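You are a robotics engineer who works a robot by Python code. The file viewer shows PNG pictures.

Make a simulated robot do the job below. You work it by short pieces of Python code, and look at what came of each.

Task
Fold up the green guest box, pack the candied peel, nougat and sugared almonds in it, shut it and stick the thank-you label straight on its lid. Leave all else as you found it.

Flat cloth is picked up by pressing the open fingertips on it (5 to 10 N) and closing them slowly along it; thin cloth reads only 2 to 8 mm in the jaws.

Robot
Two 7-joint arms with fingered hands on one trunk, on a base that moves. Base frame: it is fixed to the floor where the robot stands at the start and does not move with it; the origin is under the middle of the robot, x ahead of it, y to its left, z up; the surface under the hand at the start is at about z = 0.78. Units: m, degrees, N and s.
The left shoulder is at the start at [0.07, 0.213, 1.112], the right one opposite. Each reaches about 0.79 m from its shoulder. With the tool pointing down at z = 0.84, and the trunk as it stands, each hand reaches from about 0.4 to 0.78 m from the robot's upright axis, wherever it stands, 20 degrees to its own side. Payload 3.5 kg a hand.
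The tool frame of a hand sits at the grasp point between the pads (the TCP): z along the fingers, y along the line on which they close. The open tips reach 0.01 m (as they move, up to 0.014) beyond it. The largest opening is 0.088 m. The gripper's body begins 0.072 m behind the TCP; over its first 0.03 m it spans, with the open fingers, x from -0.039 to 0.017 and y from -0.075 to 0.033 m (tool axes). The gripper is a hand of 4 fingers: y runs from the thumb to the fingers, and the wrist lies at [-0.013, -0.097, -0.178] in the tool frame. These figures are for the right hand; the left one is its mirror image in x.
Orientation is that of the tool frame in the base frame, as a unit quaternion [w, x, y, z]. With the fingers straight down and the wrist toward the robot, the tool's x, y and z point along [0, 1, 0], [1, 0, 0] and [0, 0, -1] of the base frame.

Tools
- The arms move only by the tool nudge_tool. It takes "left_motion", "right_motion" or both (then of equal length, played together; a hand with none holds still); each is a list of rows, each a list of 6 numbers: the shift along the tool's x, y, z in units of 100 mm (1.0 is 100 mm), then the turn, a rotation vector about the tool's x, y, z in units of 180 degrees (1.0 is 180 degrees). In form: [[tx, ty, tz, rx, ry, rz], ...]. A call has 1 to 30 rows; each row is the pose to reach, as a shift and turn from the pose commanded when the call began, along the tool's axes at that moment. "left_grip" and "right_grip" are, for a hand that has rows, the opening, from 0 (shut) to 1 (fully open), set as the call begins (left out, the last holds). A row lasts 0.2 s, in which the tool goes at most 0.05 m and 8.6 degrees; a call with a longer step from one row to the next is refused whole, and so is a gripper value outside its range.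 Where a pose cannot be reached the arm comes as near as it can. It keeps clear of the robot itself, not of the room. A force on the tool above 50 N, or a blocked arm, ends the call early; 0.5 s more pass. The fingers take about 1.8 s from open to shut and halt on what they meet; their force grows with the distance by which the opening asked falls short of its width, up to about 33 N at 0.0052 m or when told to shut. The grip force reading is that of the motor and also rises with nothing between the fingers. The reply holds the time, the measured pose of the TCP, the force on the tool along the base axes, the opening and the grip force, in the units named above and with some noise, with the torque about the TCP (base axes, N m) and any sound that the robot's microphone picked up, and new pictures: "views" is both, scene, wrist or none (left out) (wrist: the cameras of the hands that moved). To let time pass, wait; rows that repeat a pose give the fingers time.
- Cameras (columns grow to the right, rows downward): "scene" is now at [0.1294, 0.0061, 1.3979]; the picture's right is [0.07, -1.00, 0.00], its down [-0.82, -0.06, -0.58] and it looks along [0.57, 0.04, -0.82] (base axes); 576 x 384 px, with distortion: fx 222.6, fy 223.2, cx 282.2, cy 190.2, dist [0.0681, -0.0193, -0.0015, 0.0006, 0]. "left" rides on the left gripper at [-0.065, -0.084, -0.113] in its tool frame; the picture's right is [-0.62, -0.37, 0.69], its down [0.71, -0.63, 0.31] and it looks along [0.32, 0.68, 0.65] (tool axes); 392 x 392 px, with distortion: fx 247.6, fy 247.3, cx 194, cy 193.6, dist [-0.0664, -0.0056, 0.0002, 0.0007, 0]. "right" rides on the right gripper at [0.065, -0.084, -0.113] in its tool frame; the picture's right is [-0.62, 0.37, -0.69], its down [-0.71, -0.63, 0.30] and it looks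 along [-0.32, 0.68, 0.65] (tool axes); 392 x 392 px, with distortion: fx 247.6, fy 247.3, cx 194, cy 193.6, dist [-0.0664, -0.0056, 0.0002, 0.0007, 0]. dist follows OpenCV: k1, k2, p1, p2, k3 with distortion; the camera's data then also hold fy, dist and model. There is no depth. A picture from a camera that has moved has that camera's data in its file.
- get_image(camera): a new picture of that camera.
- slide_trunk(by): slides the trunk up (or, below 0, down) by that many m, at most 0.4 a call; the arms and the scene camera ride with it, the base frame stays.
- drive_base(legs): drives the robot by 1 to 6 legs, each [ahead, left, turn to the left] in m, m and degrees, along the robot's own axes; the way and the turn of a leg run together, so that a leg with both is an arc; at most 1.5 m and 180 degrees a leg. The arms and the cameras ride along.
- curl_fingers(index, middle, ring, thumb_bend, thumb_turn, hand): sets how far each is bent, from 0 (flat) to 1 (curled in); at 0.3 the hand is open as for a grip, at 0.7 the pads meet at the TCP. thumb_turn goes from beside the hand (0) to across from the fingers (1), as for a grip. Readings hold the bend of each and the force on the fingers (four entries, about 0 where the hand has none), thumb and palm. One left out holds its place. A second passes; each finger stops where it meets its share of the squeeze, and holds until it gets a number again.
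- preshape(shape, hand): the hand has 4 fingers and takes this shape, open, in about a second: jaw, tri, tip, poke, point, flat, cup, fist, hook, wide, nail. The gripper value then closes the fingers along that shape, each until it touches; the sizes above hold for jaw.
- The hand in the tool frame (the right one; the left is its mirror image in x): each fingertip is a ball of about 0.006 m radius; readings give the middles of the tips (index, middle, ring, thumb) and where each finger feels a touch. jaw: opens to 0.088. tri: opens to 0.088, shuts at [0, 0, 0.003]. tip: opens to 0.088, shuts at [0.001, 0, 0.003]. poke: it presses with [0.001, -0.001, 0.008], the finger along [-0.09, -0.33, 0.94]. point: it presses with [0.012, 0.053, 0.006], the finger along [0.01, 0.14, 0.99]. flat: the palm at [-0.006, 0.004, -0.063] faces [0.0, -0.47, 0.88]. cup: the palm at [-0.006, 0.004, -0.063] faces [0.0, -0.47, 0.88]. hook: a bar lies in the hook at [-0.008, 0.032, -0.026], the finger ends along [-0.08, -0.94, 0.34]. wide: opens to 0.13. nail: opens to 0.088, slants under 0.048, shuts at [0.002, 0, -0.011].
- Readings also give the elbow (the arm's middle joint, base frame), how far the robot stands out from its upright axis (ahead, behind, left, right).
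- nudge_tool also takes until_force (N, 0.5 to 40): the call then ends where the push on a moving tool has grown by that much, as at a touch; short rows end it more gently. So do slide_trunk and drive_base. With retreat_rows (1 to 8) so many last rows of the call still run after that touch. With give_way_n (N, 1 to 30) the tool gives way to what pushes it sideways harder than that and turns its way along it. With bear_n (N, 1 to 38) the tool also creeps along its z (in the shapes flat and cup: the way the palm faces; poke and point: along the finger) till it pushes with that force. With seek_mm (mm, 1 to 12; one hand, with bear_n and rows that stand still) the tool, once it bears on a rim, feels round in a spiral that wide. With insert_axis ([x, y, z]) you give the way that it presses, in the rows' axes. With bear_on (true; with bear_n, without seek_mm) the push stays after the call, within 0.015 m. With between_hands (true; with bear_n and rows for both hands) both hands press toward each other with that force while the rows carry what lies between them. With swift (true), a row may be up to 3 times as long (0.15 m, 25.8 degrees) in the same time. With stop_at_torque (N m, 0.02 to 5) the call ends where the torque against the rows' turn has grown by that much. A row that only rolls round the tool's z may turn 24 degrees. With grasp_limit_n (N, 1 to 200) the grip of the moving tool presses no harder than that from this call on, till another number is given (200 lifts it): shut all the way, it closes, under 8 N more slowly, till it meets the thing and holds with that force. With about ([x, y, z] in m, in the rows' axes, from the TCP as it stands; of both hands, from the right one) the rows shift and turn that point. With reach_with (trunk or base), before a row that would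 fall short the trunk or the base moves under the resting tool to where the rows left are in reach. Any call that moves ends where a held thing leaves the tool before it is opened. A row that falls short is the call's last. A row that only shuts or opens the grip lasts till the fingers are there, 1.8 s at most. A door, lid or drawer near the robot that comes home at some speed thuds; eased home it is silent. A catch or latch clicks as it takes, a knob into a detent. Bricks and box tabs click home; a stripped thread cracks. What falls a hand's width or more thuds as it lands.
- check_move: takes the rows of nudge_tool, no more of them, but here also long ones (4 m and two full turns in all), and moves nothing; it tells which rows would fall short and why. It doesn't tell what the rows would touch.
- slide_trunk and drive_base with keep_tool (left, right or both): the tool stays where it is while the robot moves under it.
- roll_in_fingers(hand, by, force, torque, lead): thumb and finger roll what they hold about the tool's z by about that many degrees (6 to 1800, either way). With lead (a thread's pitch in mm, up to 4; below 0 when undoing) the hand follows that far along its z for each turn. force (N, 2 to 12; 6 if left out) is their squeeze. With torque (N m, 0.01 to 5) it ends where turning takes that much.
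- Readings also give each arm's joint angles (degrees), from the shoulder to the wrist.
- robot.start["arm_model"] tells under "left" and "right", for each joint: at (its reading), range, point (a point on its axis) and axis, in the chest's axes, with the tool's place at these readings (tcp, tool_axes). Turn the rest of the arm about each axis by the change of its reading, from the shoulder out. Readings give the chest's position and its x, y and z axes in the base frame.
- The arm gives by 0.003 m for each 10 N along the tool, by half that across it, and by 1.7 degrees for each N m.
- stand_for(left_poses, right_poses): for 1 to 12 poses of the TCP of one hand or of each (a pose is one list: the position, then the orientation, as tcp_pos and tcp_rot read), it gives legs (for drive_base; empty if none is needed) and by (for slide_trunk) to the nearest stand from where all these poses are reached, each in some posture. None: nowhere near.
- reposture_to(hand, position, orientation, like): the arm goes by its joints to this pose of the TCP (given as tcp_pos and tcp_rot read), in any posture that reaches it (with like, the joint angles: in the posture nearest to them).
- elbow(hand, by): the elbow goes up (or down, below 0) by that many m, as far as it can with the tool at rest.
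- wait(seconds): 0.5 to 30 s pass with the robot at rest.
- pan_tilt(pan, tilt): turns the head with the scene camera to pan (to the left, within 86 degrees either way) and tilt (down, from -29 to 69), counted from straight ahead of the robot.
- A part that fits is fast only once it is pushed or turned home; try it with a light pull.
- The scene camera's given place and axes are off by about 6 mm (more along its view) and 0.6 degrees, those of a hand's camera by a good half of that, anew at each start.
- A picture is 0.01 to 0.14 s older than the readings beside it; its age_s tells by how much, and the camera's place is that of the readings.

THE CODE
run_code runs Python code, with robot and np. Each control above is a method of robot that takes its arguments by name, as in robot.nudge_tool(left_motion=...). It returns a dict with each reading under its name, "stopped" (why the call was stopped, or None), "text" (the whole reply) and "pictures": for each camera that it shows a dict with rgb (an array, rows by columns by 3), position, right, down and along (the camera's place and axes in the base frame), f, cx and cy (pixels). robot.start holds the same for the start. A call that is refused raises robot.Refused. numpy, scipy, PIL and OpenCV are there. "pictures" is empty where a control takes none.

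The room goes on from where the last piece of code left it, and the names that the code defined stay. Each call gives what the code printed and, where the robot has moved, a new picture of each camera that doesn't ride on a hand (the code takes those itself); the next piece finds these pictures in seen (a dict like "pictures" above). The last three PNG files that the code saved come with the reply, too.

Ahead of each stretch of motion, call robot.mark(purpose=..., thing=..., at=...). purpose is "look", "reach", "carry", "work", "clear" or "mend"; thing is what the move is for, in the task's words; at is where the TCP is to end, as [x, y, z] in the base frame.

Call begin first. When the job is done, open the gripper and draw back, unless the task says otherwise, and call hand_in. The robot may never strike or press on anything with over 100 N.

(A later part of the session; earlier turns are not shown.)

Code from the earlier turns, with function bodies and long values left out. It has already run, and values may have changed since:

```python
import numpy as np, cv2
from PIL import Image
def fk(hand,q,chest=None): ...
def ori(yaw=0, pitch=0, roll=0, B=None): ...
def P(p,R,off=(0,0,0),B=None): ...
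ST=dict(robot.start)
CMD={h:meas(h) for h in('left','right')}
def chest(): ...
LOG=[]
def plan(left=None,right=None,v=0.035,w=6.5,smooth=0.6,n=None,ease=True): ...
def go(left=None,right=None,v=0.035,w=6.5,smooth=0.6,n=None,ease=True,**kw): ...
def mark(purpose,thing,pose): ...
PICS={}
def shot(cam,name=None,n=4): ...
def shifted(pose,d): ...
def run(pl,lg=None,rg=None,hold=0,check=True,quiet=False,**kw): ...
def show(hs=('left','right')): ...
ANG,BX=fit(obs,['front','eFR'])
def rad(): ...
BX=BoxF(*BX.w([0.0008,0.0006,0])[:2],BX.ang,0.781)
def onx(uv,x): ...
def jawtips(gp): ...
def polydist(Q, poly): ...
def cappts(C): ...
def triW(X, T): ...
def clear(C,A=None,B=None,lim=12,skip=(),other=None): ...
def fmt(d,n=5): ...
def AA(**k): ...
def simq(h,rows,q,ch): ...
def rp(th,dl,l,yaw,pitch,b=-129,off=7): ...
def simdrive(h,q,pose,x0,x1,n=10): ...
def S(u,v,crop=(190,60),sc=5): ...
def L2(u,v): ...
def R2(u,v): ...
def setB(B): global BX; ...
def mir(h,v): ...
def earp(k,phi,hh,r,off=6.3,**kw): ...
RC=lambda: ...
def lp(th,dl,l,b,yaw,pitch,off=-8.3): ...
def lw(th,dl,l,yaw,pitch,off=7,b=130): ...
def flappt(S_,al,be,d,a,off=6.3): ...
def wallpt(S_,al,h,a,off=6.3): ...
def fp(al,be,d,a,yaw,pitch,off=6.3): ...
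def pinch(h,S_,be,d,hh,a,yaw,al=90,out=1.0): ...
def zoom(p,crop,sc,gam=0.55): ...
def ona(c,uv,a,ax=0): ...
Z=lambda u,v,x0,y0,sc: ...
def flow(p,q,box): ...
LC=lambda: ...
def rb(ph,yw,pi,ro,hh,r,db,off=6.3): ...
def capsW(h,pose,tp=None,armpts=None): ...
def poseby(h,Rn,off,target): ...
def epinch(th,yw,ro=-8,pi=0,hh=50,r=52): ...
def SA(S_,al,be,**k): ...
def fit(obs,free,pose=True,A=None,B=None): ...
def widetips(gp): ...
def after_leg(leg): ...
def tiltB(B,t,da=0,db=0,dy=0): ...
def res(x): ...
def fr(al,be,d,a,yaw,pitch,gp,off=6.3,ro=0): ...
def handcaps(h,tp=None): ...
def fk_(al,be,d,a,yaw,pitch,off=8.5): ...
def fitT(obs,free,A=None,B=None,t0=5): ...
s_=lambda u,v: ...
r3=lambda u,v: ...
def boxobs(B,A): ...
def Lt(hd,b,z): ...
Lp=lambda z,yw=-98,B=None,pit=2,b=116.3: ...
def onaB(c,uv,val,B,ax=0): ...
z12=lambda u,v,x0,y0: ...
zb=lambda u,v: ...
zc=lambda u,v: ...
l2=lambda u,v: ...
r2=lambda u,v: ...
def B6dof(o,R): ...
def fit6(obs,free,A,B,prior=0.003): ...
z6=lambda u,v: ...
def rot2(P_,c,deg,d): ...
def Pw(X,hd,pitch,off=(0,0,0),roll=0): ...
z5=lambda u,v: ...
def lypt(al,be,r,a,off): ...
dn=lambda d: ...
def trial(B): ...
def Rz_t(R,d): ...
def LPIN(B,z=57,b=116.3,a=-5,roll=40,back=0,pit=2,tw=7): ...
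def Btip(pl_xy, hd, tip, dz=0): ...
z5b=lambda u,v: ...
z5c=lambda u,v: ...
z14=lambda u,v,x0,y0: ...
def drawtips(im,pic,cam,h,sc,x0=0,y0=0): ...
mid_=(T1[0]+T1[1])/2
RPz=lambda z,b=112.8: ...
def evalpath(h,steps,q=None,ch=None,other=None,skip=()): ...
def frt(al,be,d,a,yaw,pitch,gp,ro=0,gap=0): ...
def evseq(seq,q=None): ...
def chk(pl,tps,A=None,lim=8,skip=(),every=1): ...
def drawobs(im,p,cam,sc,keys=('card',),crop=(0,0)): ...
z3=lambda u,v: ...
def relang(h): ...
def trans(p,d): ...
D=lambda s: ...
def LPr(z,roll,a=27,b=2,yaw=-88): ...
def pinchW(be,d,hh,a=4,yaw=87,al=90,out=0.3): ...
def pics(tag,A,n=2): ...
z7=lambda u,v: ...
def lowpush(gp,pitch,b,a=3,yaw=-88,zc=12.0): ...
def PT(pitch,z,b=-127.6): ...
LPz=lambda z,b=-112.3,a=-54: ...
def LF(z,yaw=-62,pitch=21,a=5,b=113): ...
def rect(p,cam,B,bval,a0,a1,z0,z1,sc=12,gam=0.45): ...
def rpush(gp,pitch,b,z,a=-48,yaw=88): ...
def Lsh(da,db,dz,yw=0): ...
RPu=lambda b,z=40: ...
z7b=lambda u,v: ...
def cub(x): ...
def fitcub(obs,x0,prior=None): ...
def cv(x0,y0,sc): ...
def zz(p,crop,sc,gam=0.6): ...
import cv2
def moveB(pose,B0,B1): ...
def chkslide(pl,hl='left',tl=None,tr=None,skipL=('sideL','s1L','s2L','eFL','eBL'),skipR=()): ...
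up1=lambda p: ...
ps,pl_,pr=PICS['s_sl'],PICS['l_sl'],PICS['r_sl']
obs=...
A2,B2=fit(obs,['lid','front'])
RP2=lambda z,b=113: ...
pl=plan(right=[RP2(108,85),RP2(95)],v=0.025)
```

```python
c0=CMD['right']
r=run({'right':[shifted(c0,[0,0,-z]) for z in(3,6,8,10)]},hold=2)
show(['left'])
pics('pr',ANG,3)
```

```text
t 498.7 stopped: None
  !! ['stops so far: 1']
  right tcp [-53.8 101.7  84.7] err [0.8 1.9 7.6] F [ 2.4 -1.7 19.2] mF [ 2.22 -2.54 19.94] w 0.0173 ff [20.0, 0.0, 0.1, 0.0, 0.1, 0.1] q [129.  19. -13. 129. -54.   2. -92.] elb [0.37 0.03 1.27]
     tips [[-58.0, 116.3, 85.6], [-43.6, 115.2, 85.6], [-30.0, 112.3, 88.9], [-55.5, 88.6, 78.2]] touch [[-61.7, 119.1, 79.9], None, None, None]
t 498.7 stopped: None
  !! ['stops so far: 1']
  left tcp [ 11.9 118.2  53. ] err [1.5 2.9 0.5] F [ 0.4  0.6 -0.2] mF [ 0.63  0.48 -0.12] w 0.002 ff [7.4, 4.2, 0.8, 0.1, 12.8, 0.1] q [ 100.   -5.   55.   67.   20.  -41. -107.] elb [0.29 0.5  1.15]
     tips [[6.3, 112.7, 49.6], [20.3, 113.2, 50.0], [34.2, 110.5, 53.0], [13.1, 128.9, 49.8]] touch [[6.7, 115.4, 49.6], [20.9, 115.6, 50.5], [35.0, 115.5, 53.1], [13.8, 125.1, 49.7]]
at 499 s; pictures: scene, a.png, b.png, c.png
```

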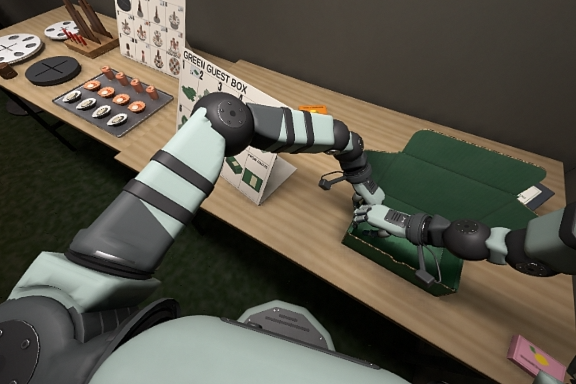

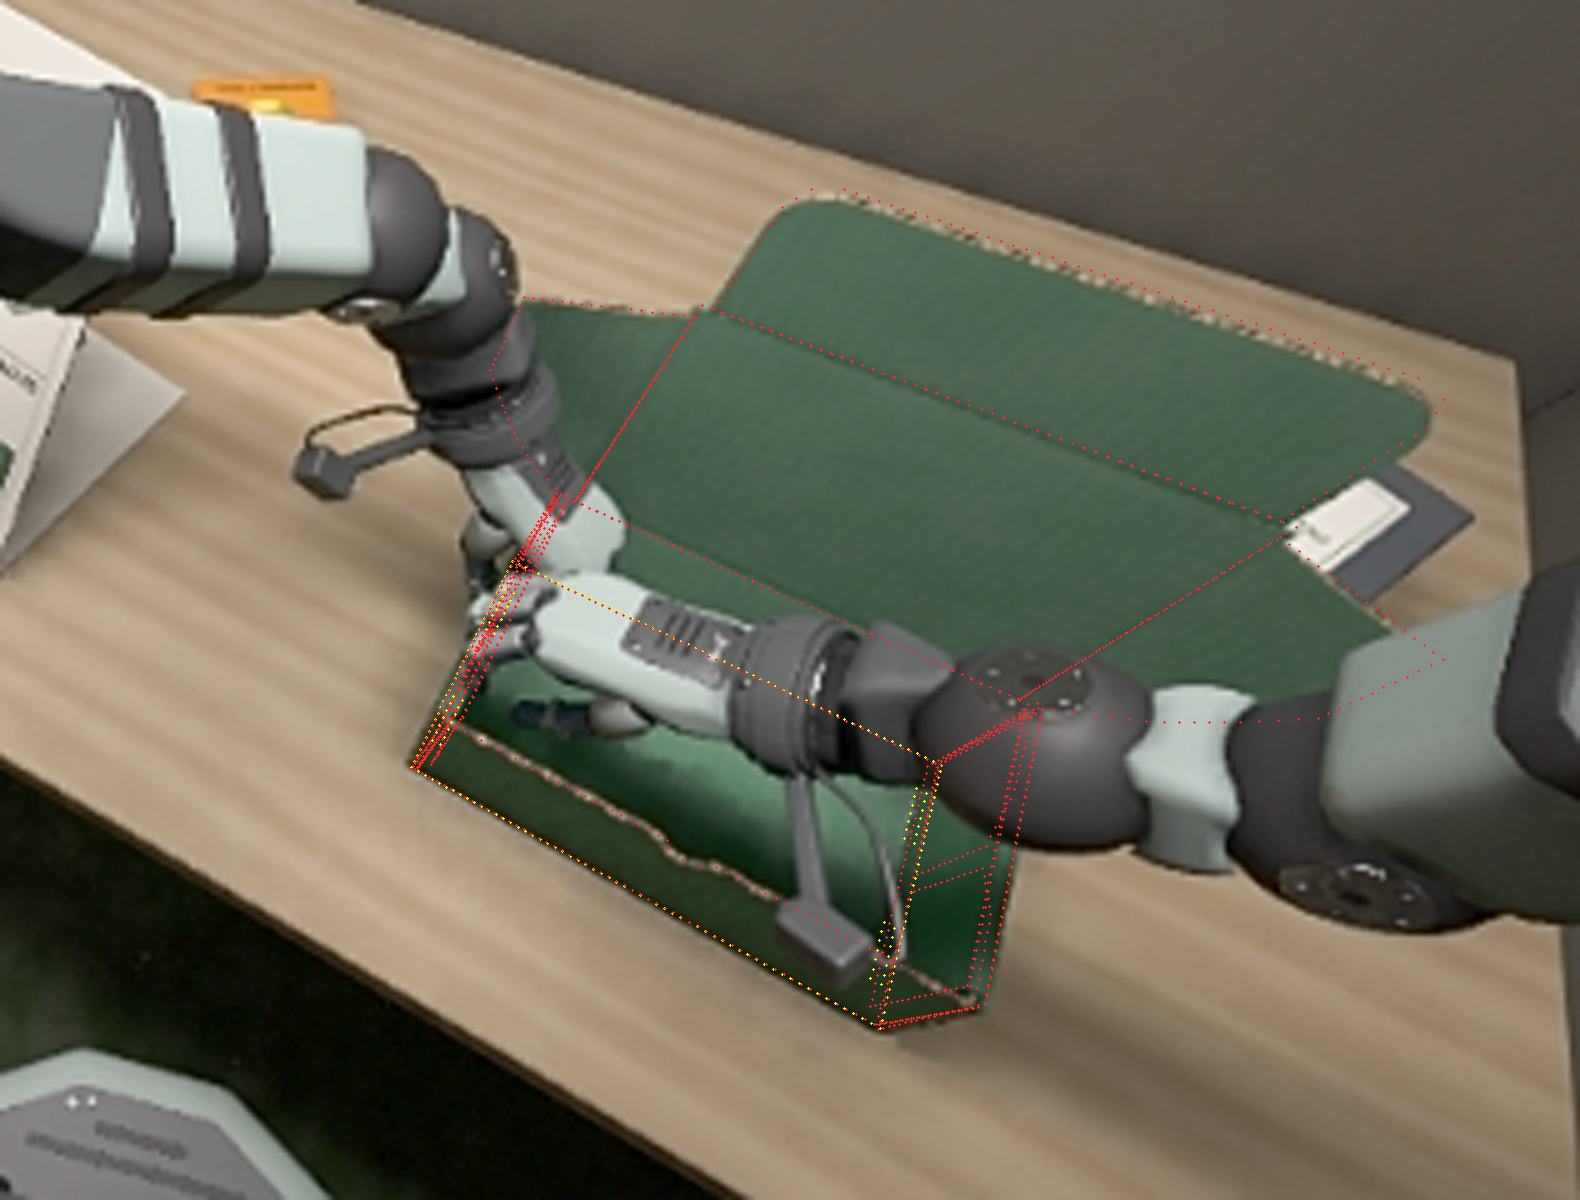

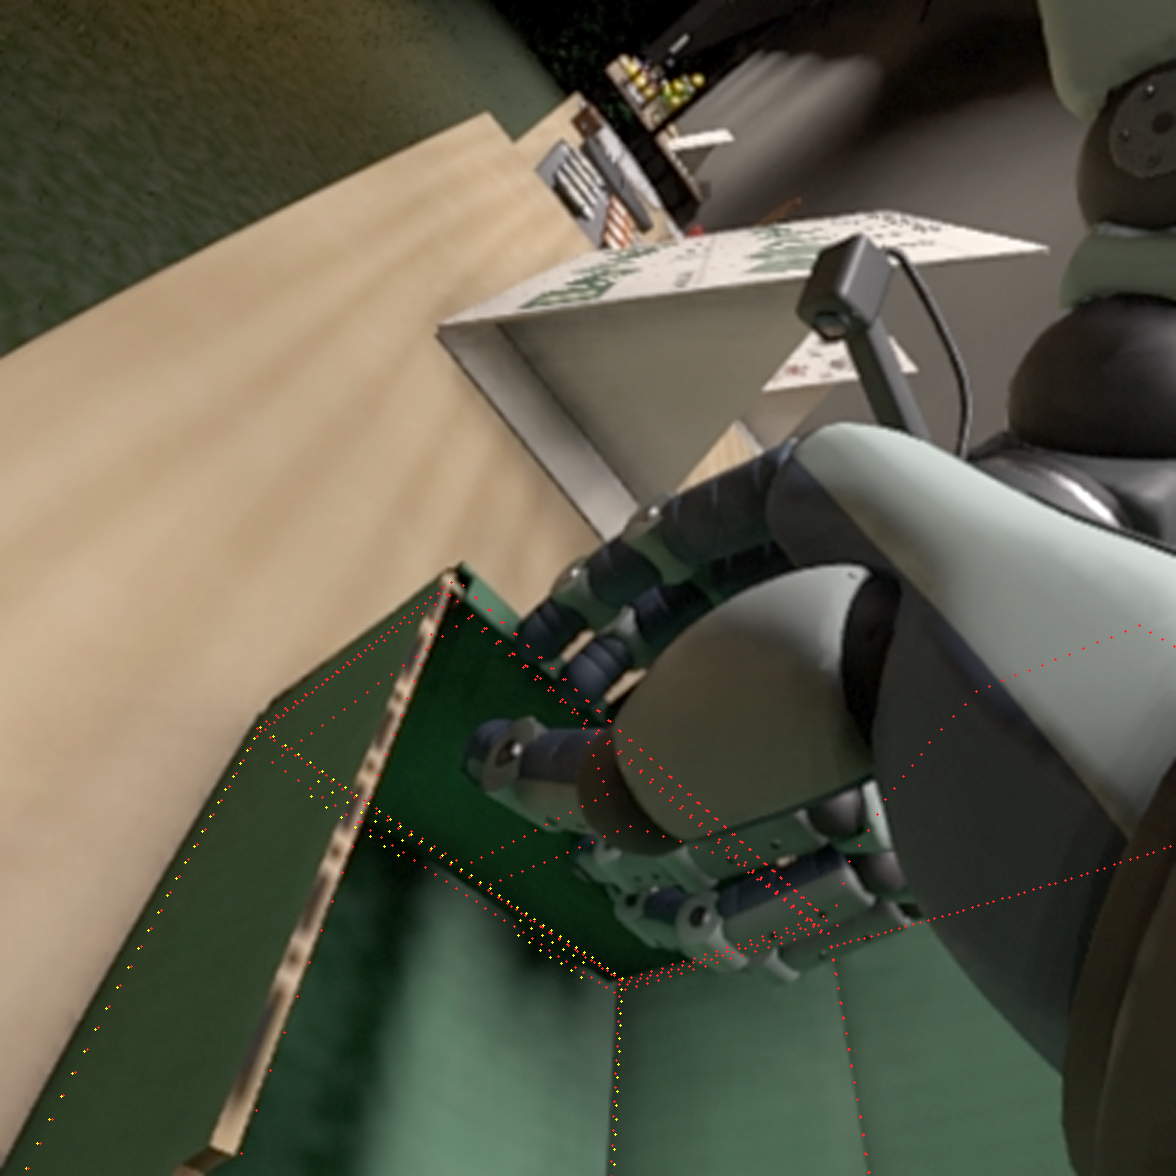

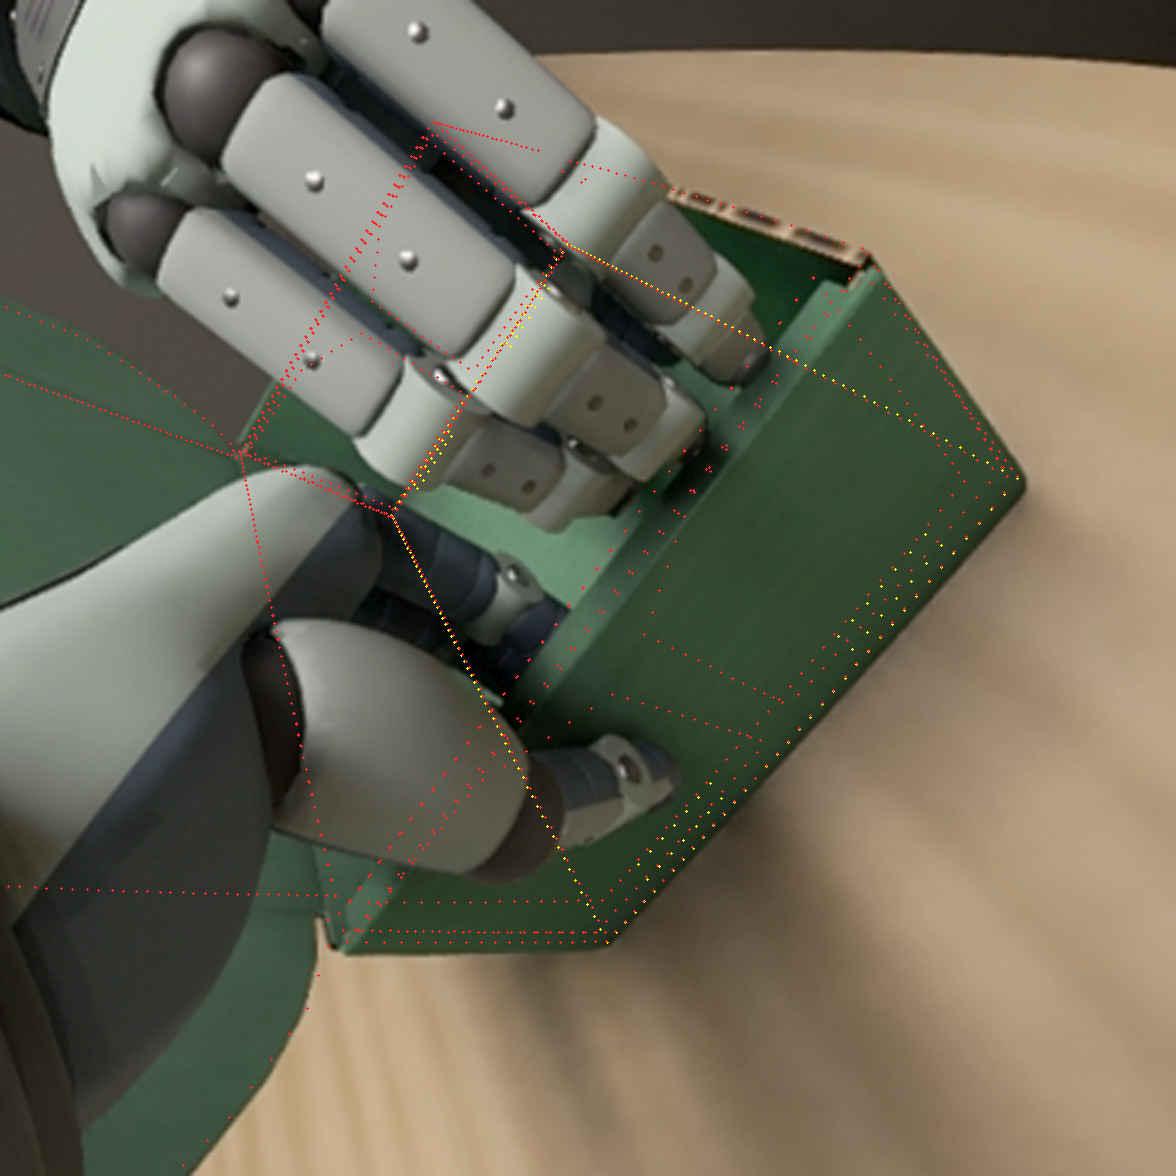

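```python
pr=shot('right','r_pr8',12)
im=np.asarray(pr['rgb']).astype(float)[255:345,110:220]
im=np.clip(im/110,0,1)**0.55
Image.fromarray(cv2.resize((im*255).astype(np.uint8),None,fx=12,fy=12,interpolation=cv2.INTER_CUBIC)).save('a.png')
im=np.asarray(pr['rgb']).astype(float)[255:345,110:220,1]
im=np.clip(np.log(im+3)-np.log(8),0,3)/3
Image.fromarray(cv2.resize((im*255).astype(np.uint8),None,fx=12,fy=12,interpolation=cv2.INTER_CUBIC)).save('b.png')
print([ (i,l['time_s'],[x for x in l['text'].split('\n') if 'heard' in x or 'click' in x]) for i,l in enumerate(LOG) if 'heard' in l['text'] or 'click' in l['text']])
```

```text
[(189, 469.0, ['heard: click, click'])]
at 499 s; pictures: a.png, b.png
```

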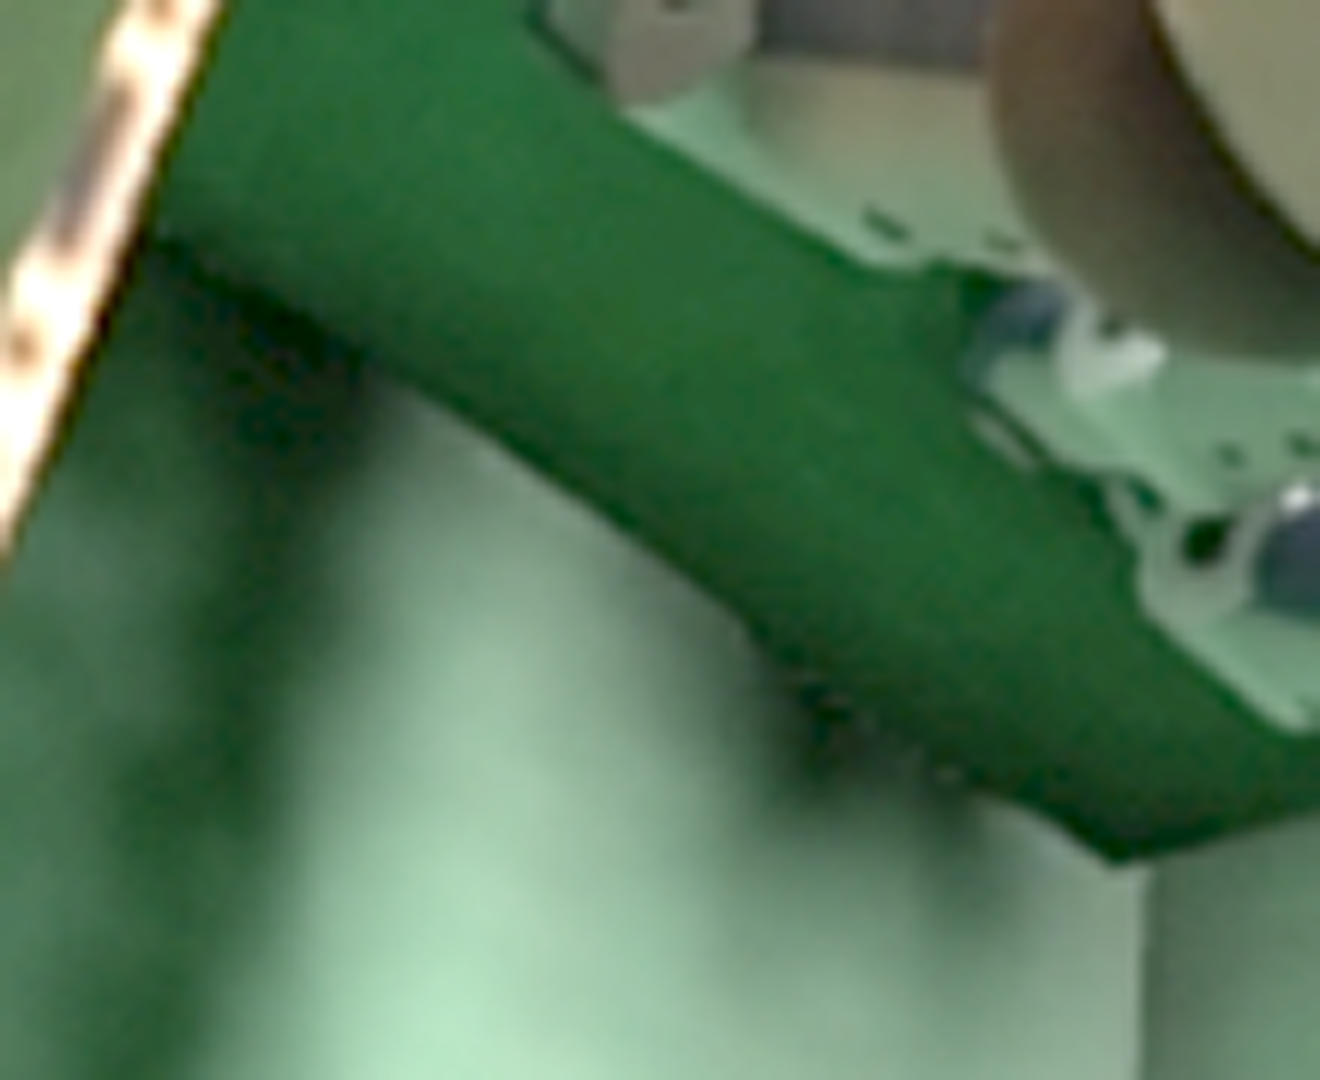

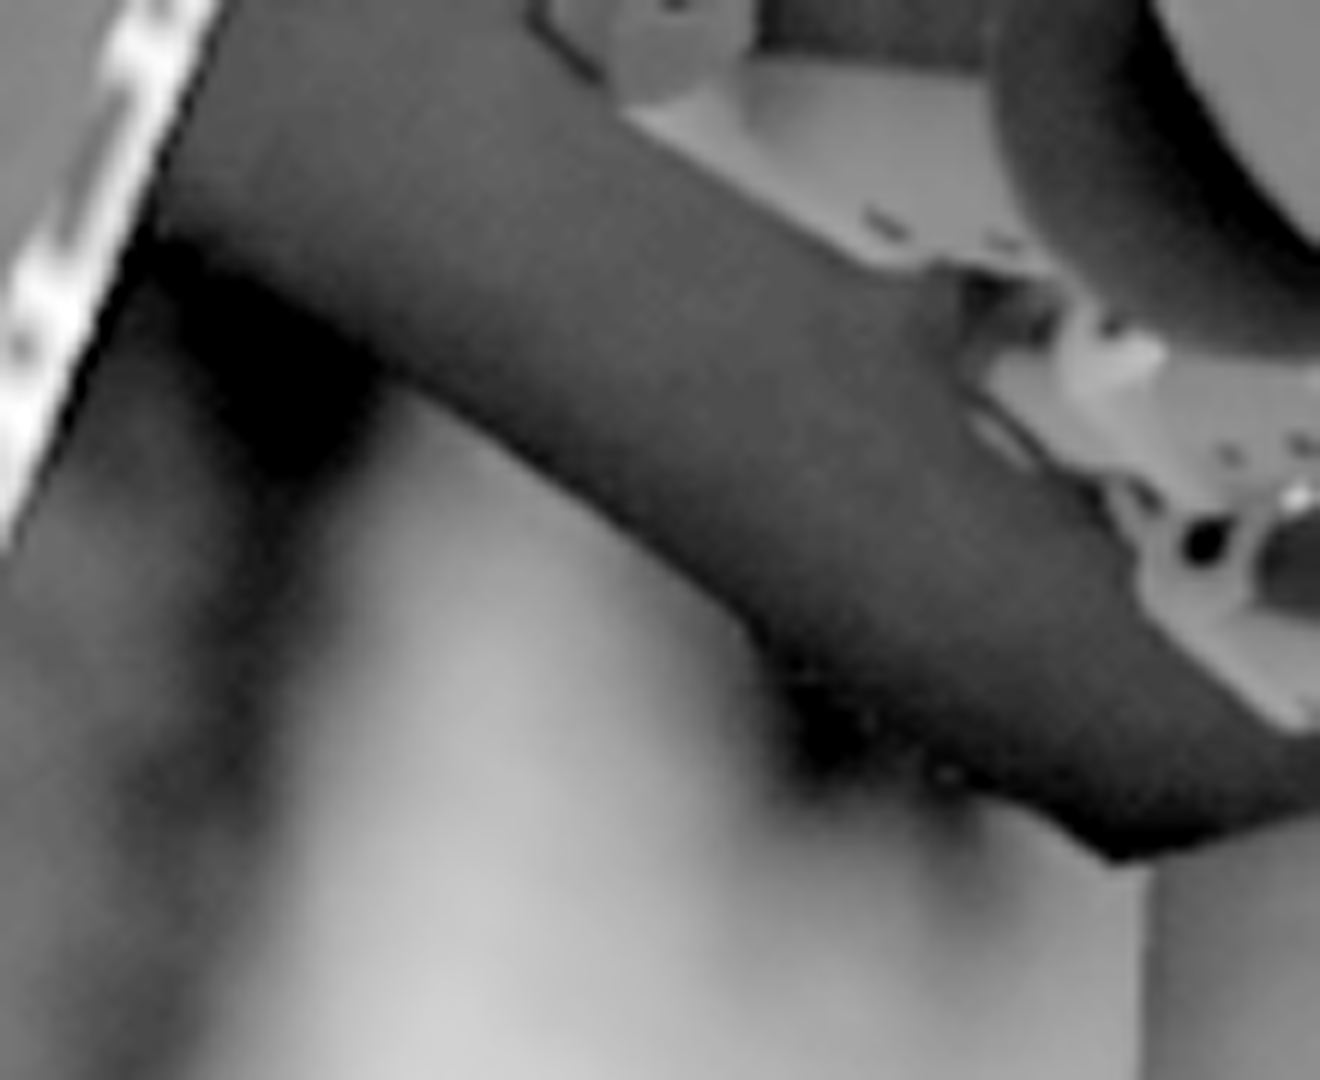

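```python
for i in range(168,len(LOG)):
    l=LOG[i]
    def hs(h):
        if h+'_tcp_pos' not in l: return '-'
        return '%s w%.3f F%s ff%s'%(np.round(l[h+'_tcp_pos'],3),l[h+'_grip_width'],np.round(l[h+'_ft_force'],0),np.round(l[h+'_finger forces'],0))
    print(i,l['time_s'],'L',hs('left'),'| R',hs('right'),[x for x in l['text'].split('\n') if 'heard' in x])
```

```text
168 426.3 L [0.38  0.291 0.793] w0.029 F[-4. 13. 16.] ff[ 7. 13.  0.  0.  4.  0.] | R [0.424 0.144 0.898] w0.092 F[  5. -17.   1.] ff[ 7. 10.  0.  0.  0.  0.] []
169 430.0 L [0.432 0.146 0.793] w0.026 F[-2.  2.  9.] ff[2. 7. 0. 0. 1. 0.] | R [ 0.465 -0.057  0.859] w0.082 F[-1.  0.  0.] ff[0. 0. 0. 0. 0. 0.] []
170 433.2 L [0.429 0.248 0.794] w0.027 F[0. 0. 0.] ff[0. 0. 0. 0. 0. 0.] | R [ 0.465 -0.057  0.859] w0.082 F[ 0.  1. -1.] ff[0. 0. 0. 0. 0. 0.] []
171 435.7 L [0.431 0.245 0.793] w0.024 F[-2. -0. 18.] ff[0. 9. 0. 0. 9. 0.] | R [ 0.464 -0.057  0.86 ] w0.082 F[ 0.  1. -0.] ff[0. 0. 0. 0. 0. 0.] []
172 439.9 L [0.433 0.246 0.793] w0.028 F[-2.  2. 19.] ff[ 0. 16.  0.  0.  3.  0.] | R [ 0.464 -0.056  0.86 ] w0.082 F[-1.  1.  0.] ff[0. 0. 0. 0. 0. 0.] []
173 442.8 L [0.433 0.246 0.794] w0.027 F[-4.  1. 19.] ff[ 0. 20.  0.  0.  0.  0.] | R [0.468 0.024 0.908] w0.081 F[-0. -2.  0.] ff[1. 0. 0. 0. 0. 0.] []
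174 445.8 L [0.433 0.246 0.794] w0.028 F[-2.  2. 19.] ff[ 0. 19.  0.  0.  0.  0.] | R [0.457 0.123 0.885] w0.077 F[ 0. -1.  2.] ff[0. 2. 0. 0. 0. 0.] []
175 447.1 L [0.432 0.246 0.794] w0.028 F[-3.  3. 19.] ff[ 0. 19.  0.  0.  0.  0.] | R [0.453 0.134 0.859] w0.069 F[ 0. -0.  0.] ff[0. 1. 0. 0. 0. 0.] []
176 448.4 L [0.432 0.246 0.794] w0.028 F[-2.  3. 19.] ff[ 0. 19.  0.  0.  0.  0.] | R [0.452 0.129 0.846] w0.051 F[ 1. -2.  2.] ff[1. 1. 0. 0. 4. 0.] []
177 449.4 L [0.431 0.248 0.794] w0.028 F[-2.  2. 16.] ff[ 0. 16.  0.  0.  0.  0.] | R [0.451 0.129 0.846] w0.052 F[ 1. -1.  2.] ff[0. 0. 1. 0. 1. 0.] []
178 450.5 L [0.431 0.248 0.794] w0.028 F[-2.  2. 15.] ff[ 0. 15.  0.  0.  0.  0.] | R [0.451 0.128 0.84 ] w0.044 F[-0. -1.  3.] ff[1. 1. 0. 0. 4. 0.] []
179 451.6 L [0.431 0.248 0.794] w0.026 F[-2.  2. 17.] ff[ 0. 15.  0.  0.  2.  0.] | R [0.454 0.122 0.835] w0.035 F[0. 1. 2.] ff[2. 1. 0. 0. 2. 0.] []
180 452.9 L [0.431 0.245 0.794] w0.029 F[-2.  2. 15.] ff[ 2. 11.  0.  0.  2.  0.] | R [0.454 0.116 0.832] w0.025 F[ 0. -2.  0.] ff[3. 1. 0. 0. 6. 0.] []
181 454.0 L [0.43  0.246 0.795] w0.025 F[-3.  2. 16.] ff[4. 8. 0. 0. 4. 0.] | R [0.455 0.115 0.834] w0.018 F[-2.  1.  2.] ff[4. 4. 0. 0. 7. 0.] []
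182 455.7 L [0.43  0.245 0.793] w0.027 F[-1.  0. 16.] ff[ 1. 11.  0.  0.  4.  0.] | R [0.456 0.111 0.833] w0.017 F[0. 5. 0.] ff[8. 4. 2. 0. 9. 0.] []
183 457.5 L [0.431 0.245 0.792] w0.027 F[-2.  0. 15.] ff[ 4. 11.  0.  0.  0.  0.] | R [0.455 0.111 0.834] w0.016 F[ 1.  2. -0.] ff[ 6.  3.  1.  0. 10.  0.] []
184 459.7 L [0.431 0.246 0.793] w0.027 F[-1.  0. 16.] ff[0. 8. 0. 0. 8. 0.] | R [0.454 0.111 0.835] w0.012 F[ 0.  1. -0.] ff[14.  8.  3.  0. 25.  0.] []
185 461.3 L [0.432 0.244 0.794] w0.027 F[-3. -1. 16.] ff[5. 8. 0. 0. 2. 0.] | R [0.454 0.109 0.837] w0.012 F[ 0.  1. -3.] ff[13.  8.  2.  0. 24.  0.] []
186 462.8 L [0.432 0.244 0.792] w0.026 F[ 0. -2. 17.] ff[3. 7. 0. 0. 7. 0.] | R [0.456 0.111 0.834] w0.015 F[-1.  4.  7.] ff[6. 4. 0. 0. 6. 0.] []
187 465.1 L [0.432 0.244 0.792] w0.027 F[ 0. -2. 16.] ff[7. 2. 0. 0. 6. 0.] | R [0.456 0.109 0.834] w0.009 F[ 1. -3.  1.] ff[15.  8.  3.  0. 28.  0.] []
188 466.5 L [0.431 0.245 0.793] w0.028 F[ 2. -1. 15.] ff[ 0.  4.  0.  0. 11.  0.] | R [0.456 0.11  0.832] w0.008 F[-2. -0.  5.] ff[16.  9.  3.  0. 28.  0.] []
189 469.0 L [0.394 0.109 0.868] w0.017 F[-1.  0.  1.] ff[0. 1. 0. 0. 0. 0.] | R [0.456 0.11  0.833] w0.009 F[-1. -0. -0.] ff[ 6.  2.  2.  0. 10.  0.] ['heard: click, click']
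190 471.7 L [0.353 0.373 0.853] w0.017 F[0. 1. 0.] ff[0. 0. 0. 0. 0. 0.] | R [0.456 0.111 0.832] w0.009 F[-1.  0.  1.] ff[ 6.  3.  2.  0. 10.  0.] []
191 472.6 L [0.352 0.379 0.855] w0.081 F[-6. 18.  3.] ff[ 0. 19.  0.  0.  0.  0.] | R [0.458 0.105 0.833] w0.008 F[  6. -16.   3.] ff[ 0.  0.  0.  0. 17.  0.] []
192 473.5 L [0.353 0.382 0.855] w0.000 F[-0.  0. -0.] ff[0. 0. 0. 0. 0. 0.] | R [0.459 0.101 0.832] w0.009 F[-0.  0. -0.] ff[ 7.  2.  2.  0. 11.  0.] []
193 474.9 L [0.384 0.372 0.824] w0.000 F[ 0.  0. -1.] ff[0. 0. 0. 0. 0. 0.] | R [0.459 0.102 0.832] w0.008 F[-2.  2.  1.] ff[ 8.  2.  2.  0. 10.  0.] []
194 476.8 L [0.386 0.372 0.806] w0.000 F[ 2. -4. 18.] ff[8. 5. 6. 0. 0. 0.] | R [0.459 0.103 0.833] w0.008 F[1. 3. 2.] ff[10.  2.  2.  0. 12.  0.] []
195 478.5 L [0.386 0.37  0.804] w0.000 F[ 1. -7. 32.] ff[16.  6. 11.  0.  0.  0.] | R [0.458 0.104 0.832] w0.008 F[0. 4. 1.] ff[11.  1.  2.  0. 10.  0.] []
196 483.1 L [0.389 0.386 0.806] w0.000 F[-1.  2. 21.] ff[ 0.  0.  0.  0. 20.  0.] | R [0.368 0.266 0.81 ] w0.051 F[ 2. -7.  1.] ff[0. 0. 0. 0. 0. 0.] []
197 485.9 L [0.4   0.411 0.882] w0.000 F[ 0. -0.  0.] ff[0. 0. 0. 0. 0. 0.] | R [0.361 0.263 0.915] w0.015 F[-0. -1. -0.] ff[0. 0. 0. 0. 0. 0.] []
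198 486.8 L [0.399 0.412 0.881] w0.084 F[1. 0. 0.] ff[0. 0. 0. 0. 0. 0.] | R [0.361 0.263 0.915] w0.015 F[ 0.  0. -1.] ff[0. 0. 0. 0. 0. 0.] []
199 489.1 L [0.403 0.412 0.834] w0.035 F[-0.  1. -0.] ff[0. 0. 0. 0. 0. 0.] | R [0.361 0.263 0.914] w0.015 F[ 1.  1. -0.] ff[0. 0. 0. 0. 0. 0.] []
200 491.2 L [0.403 0.412 0.834] w0.003 F[ 0. -0. -1.] ff[ 7.  4.  2.  0. 13.  0.] | R [0.361 0.263 0.914] w0.015 F[-0.  0.  0.] ff[0. 0. 0. 0. 0. 0.] []
201 494.3 L [0.464 0.242 0.833] w0.002 F[0. 0. 1.] ff[ 8.  4.  1.  0. 13.  0.] | R [0.402 0.153 0.905] w0.015 F[ 0.  0. -0.] ff[0. 0. 0. 0. 0. 0.] []
202 495.7 L [0.465 0.244 0.833] w0.002 F[ 0. -0.  1.] ff[ 8.  4.  1.  0. 13.  0.] | R [0.397 0.228 0.875] w0.015 F[ 0.  0. -1.] ff[0. 0. 0. 0. 0. 0.] []
203 497.2 L [0.465 0.244 0.833] w0.002 F[ 0. -0.  0.] ff[ 8.  4.  1.  0. 13.  0.] | R [0.397 0.227 0.867] w0.015 F[-0.  0.  1.] ff[1. 0. 0. 0. 0. 0.] []
204 498.7 L [0.464 0.244 0.833] w0.002 F[ 0.  1. -0.] ff[ 7.  4.  1.  0. 13.  0.] | R [0.398 0.229 0.865] w0.017 F[ 2. -2. 19.] ff[20.  0.  0.  0.  0.  0.] []
at 499 s; pictures: none, as the robot has not moved
```

```python
ks=[k for k in LOG[190] if 'touch' in k or 'tips' in k]; print(ks)
def thick(l,h):
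    k=[x for x in l if x.startswith(h) and 'touch' in x]
    if not k: return None
    t=l[k[0]]
    return t
for i in(183,184,185,186,187,188,189,190,192,193): print(i,thick(LOG[i],'right'))
for i in(200,201,203,204): print(i,thick(LOG[i],'left'))
```

```text
['left_fingertips', 'right_fingertips', 'right_touch']
183 [[0.0036, 0.0101, 0.004], [-0.0091, 0.0099, 0.004], [-0.0228, 0.0104, -0.0001], [-0.0001, -0.0085, 0.0018]]
184 [[0.0038, 0.0086, 0.0024], [-0.0086, 0.0104, 0.0041], [-0.0226, 0.0104, 0.0002], [-0.0007, -0.0079, 0.002]]
185 [[0.0039, 0.0097, 0.0025], [-0.0091, 0.0094, 0.0031], [-0.0219, 0.0099, -0.0008], [-0.0006, -0.0073, 0.0023]]
186 [[0.006, 0.0078, 0.0036], [-0.0098, 0.0076, 0.0028], [-0.0231, 0.008, 0.0009], [0.0013, -0.0082, 0.0024]]
187 [[0.0042, 0.0048, 0.0019], [-0.0087, 0.0058, 0.0013], [-0.023, 0.007, -0.0023], [0.0001, -0.0036, 0.0018]]
188 [[0.0038, 0.0047, 0.0017], [-0.0109, 0.0045, 0.0025], [-0.0214, 0.0045, -0.0005], [-0.0001, -0.0056, 0.0007]]
189 [[0.0049, 0.0051, 0.0028], [-0.0087, 0.0039, 0.0032], [-0.0227, 0.0048, -0.0013], [0.0001, -0.0052, 0.0018]]
190 [[0.0044, 0.0046, 0.0032], [-0.0089, 0.0048, 0.0035], [-0.0237, 0.0046, -0.0013], [0.0006, -0.0053, 0.002]]
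192 [[0.0054, 0.0039, 0.0015], [-0.0085, 0.0034, 0.003], [-0.0231, 0.0044, 0.0016], [-0.0005, -0.006, 0.0008]]
193 [[0.0043, 0.0029, 0.002], [-0.0104, 0.0037, 0.002], [-0.0238, 0.0033, 0.0003], [-0.0026, -0.0063, 0.0015]]
200 [[-0.0065, 0.0045, 0.0048], [0.0088, 0.0017, 0.0032], [0.0231, 0.0002, 0.0001], [-0.0016, -0.007, 0.0022]]
201 [[-0.005, 0.0029, 0.0043], [0.0094, 0.0013, 0.003], [0.0231, 0.0, 0.0], [-0.0006, -0.0068, 0.0033]]
203 [[-0.0057, 0.0029, 0.0034], [0.0085, 0.0016, 0.0031], [0.0232, 0.0, -0.0002], [0.0008, -0.0068, 0.003]]
204 [[-0.0048, 0.0033, 0.0035], [0.0093, 0.0016, 0.0025], [0.0233, 0.0002, -0.0001], [0.0012, -0.0071, 0.0032]]
at 499 s; pictures: none, as the robot has not moved
```

```python
pl_=shot('left','l_pr8',8)
Image.fromarray(zoom(pl_,(255,65,315,125),20,0.6)).save('a.png')
Image.fromarray(zoom(pl_,(90,270,150,330),20,0.6)).save('b.png')
Image.fromarray(zoom(PICS['l_ctx8'],(295,130,355,190),20,0.6)).save('c.png')
```

```text
at 499 s; pictures: a.png, b.png, c.png
```

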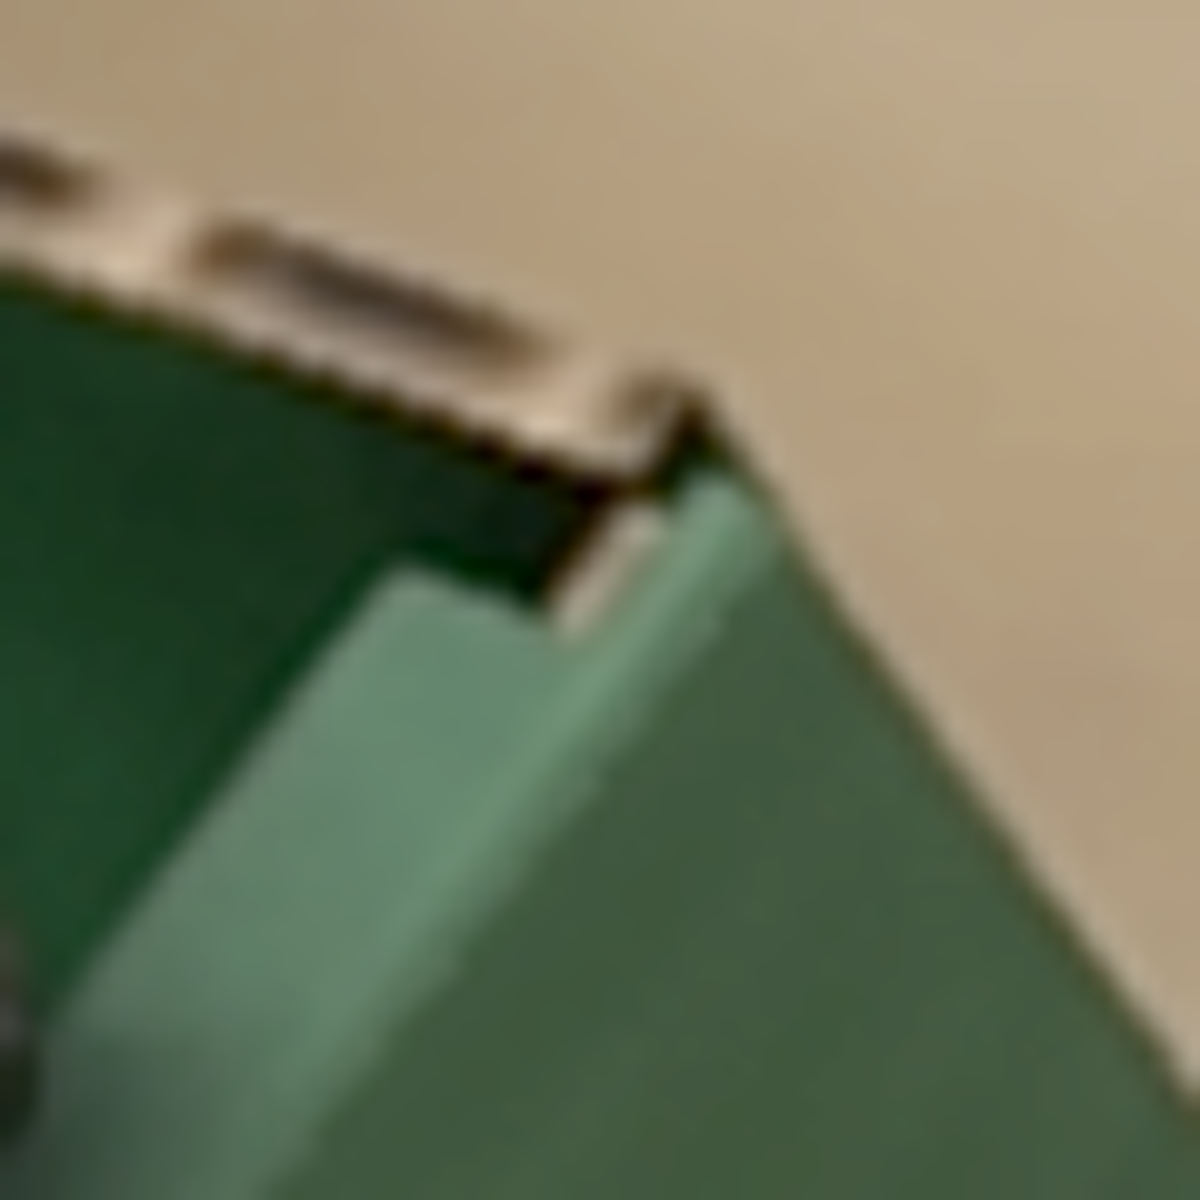

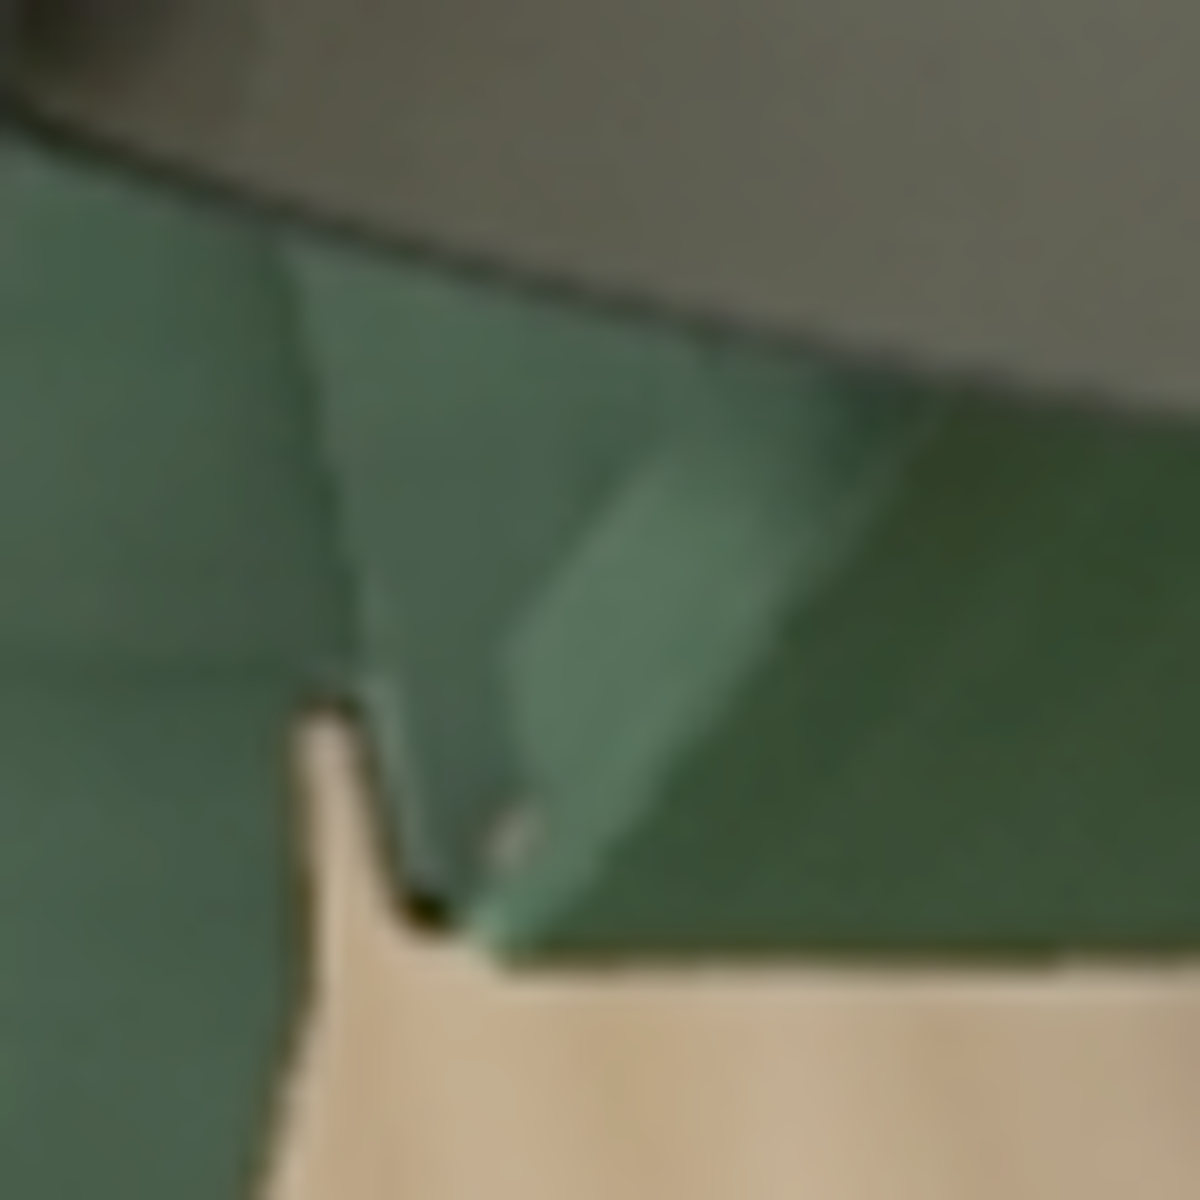

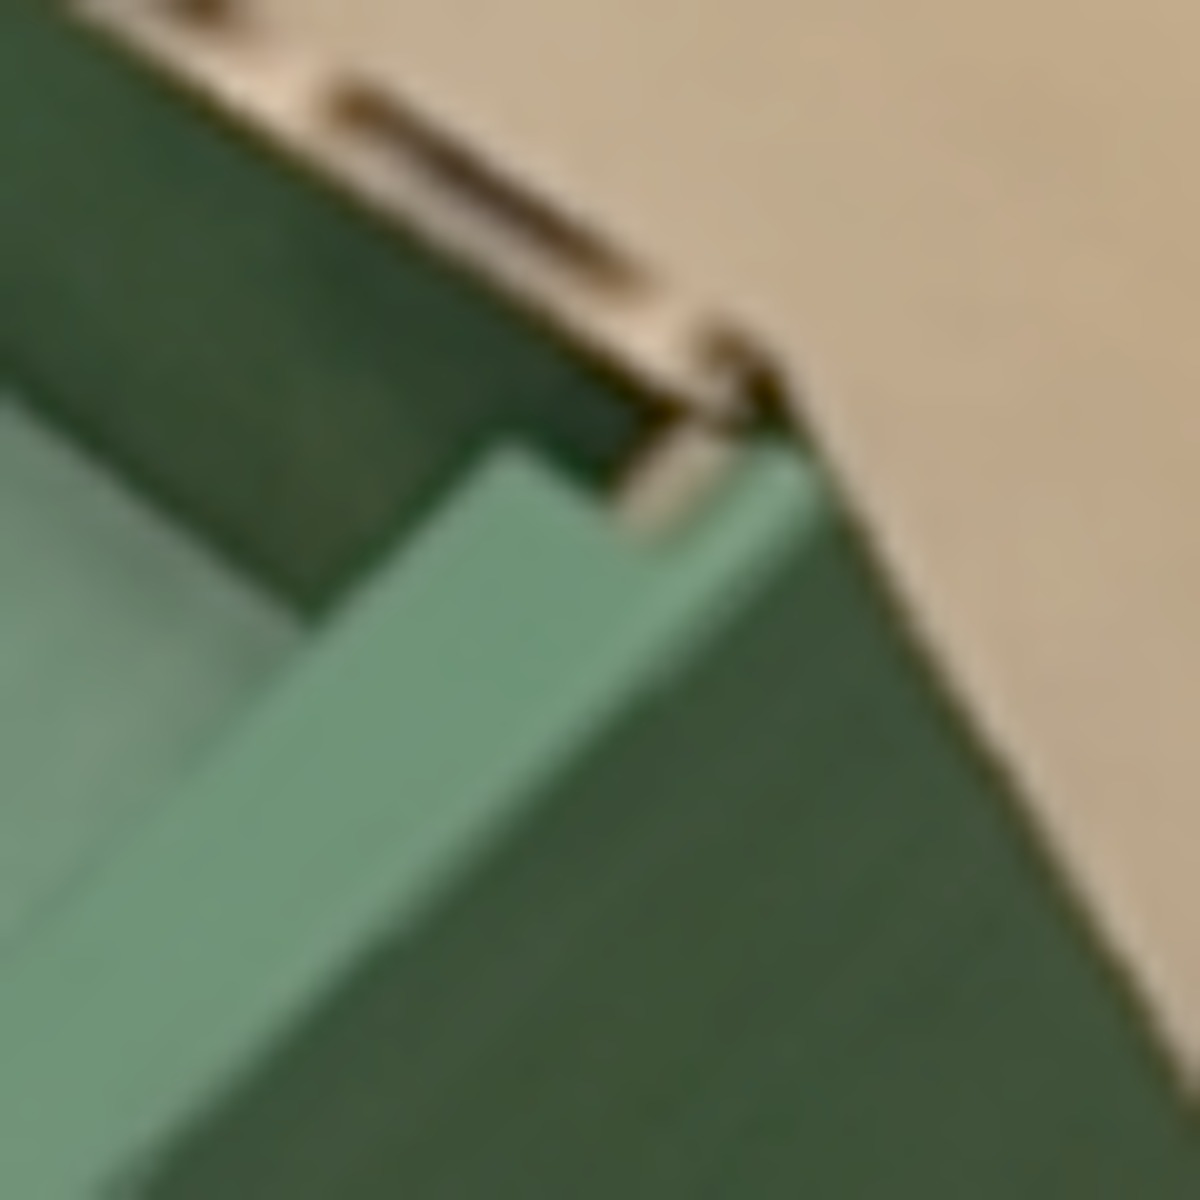

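```python
r=run({'left':[CMD['left']]*4},lg=0.0,grasp_limit_n=28)
show(['right'])
r2=robot.get_image(camera='right'); print(r2['text'])
```

```text
t 500.1 stopped: None
  !! ['stops so far: 1']
  left tcp [ 10.8 118.   53.9] err [0.4 2.7 1.4] F [-1.  -0.8 -0.3] mF [ 0.72  0.74 -0.17] w 0.0 ff [16.6, 7.6, 3.7, 0.0, 27.7, 0.1] q [ 100.   -5.   55.   67.   20.  -41. -107.] elb [0.29 0.5  1.15]
     tips [[5.3, 113.7, 52.1], [19.3, 113.7, 50.8], [32.7, 112.4, 52.3], [13.0, 128.4, 50.3]] touch [[5.5, 116.3, 51.1], [19.4, 116.2, 51.0], [33.3, 115.1, 52.4], [12.6, 125.8, 51.0]]
t 500.1 stopped: None
  !! ['stops so far: 1']
  right tcp [-54.3 101.6  84.5] err [0.3 1.9 7.4] F [ 1.8 -2.  17.9] mF [ 1.52 -2.44 20.09] w 0.0172 ff [19.0, 0.0, 0.1, 0.1, 0.0, 0.0] q [129.  19. -13. 129. -54.   2. -92.] elb [0.37 0.03 1.27]
     tips [[-57.8, 116.3, 86.7], [-44.1, 115.2, 85.4], [-30.5, 112.3, 88.7], [-56.0, 88.6, 78.0]] touch [[-60.0, 119.0, 79.0], None, None, None]
taken
at 500 s; pictures: scene
```

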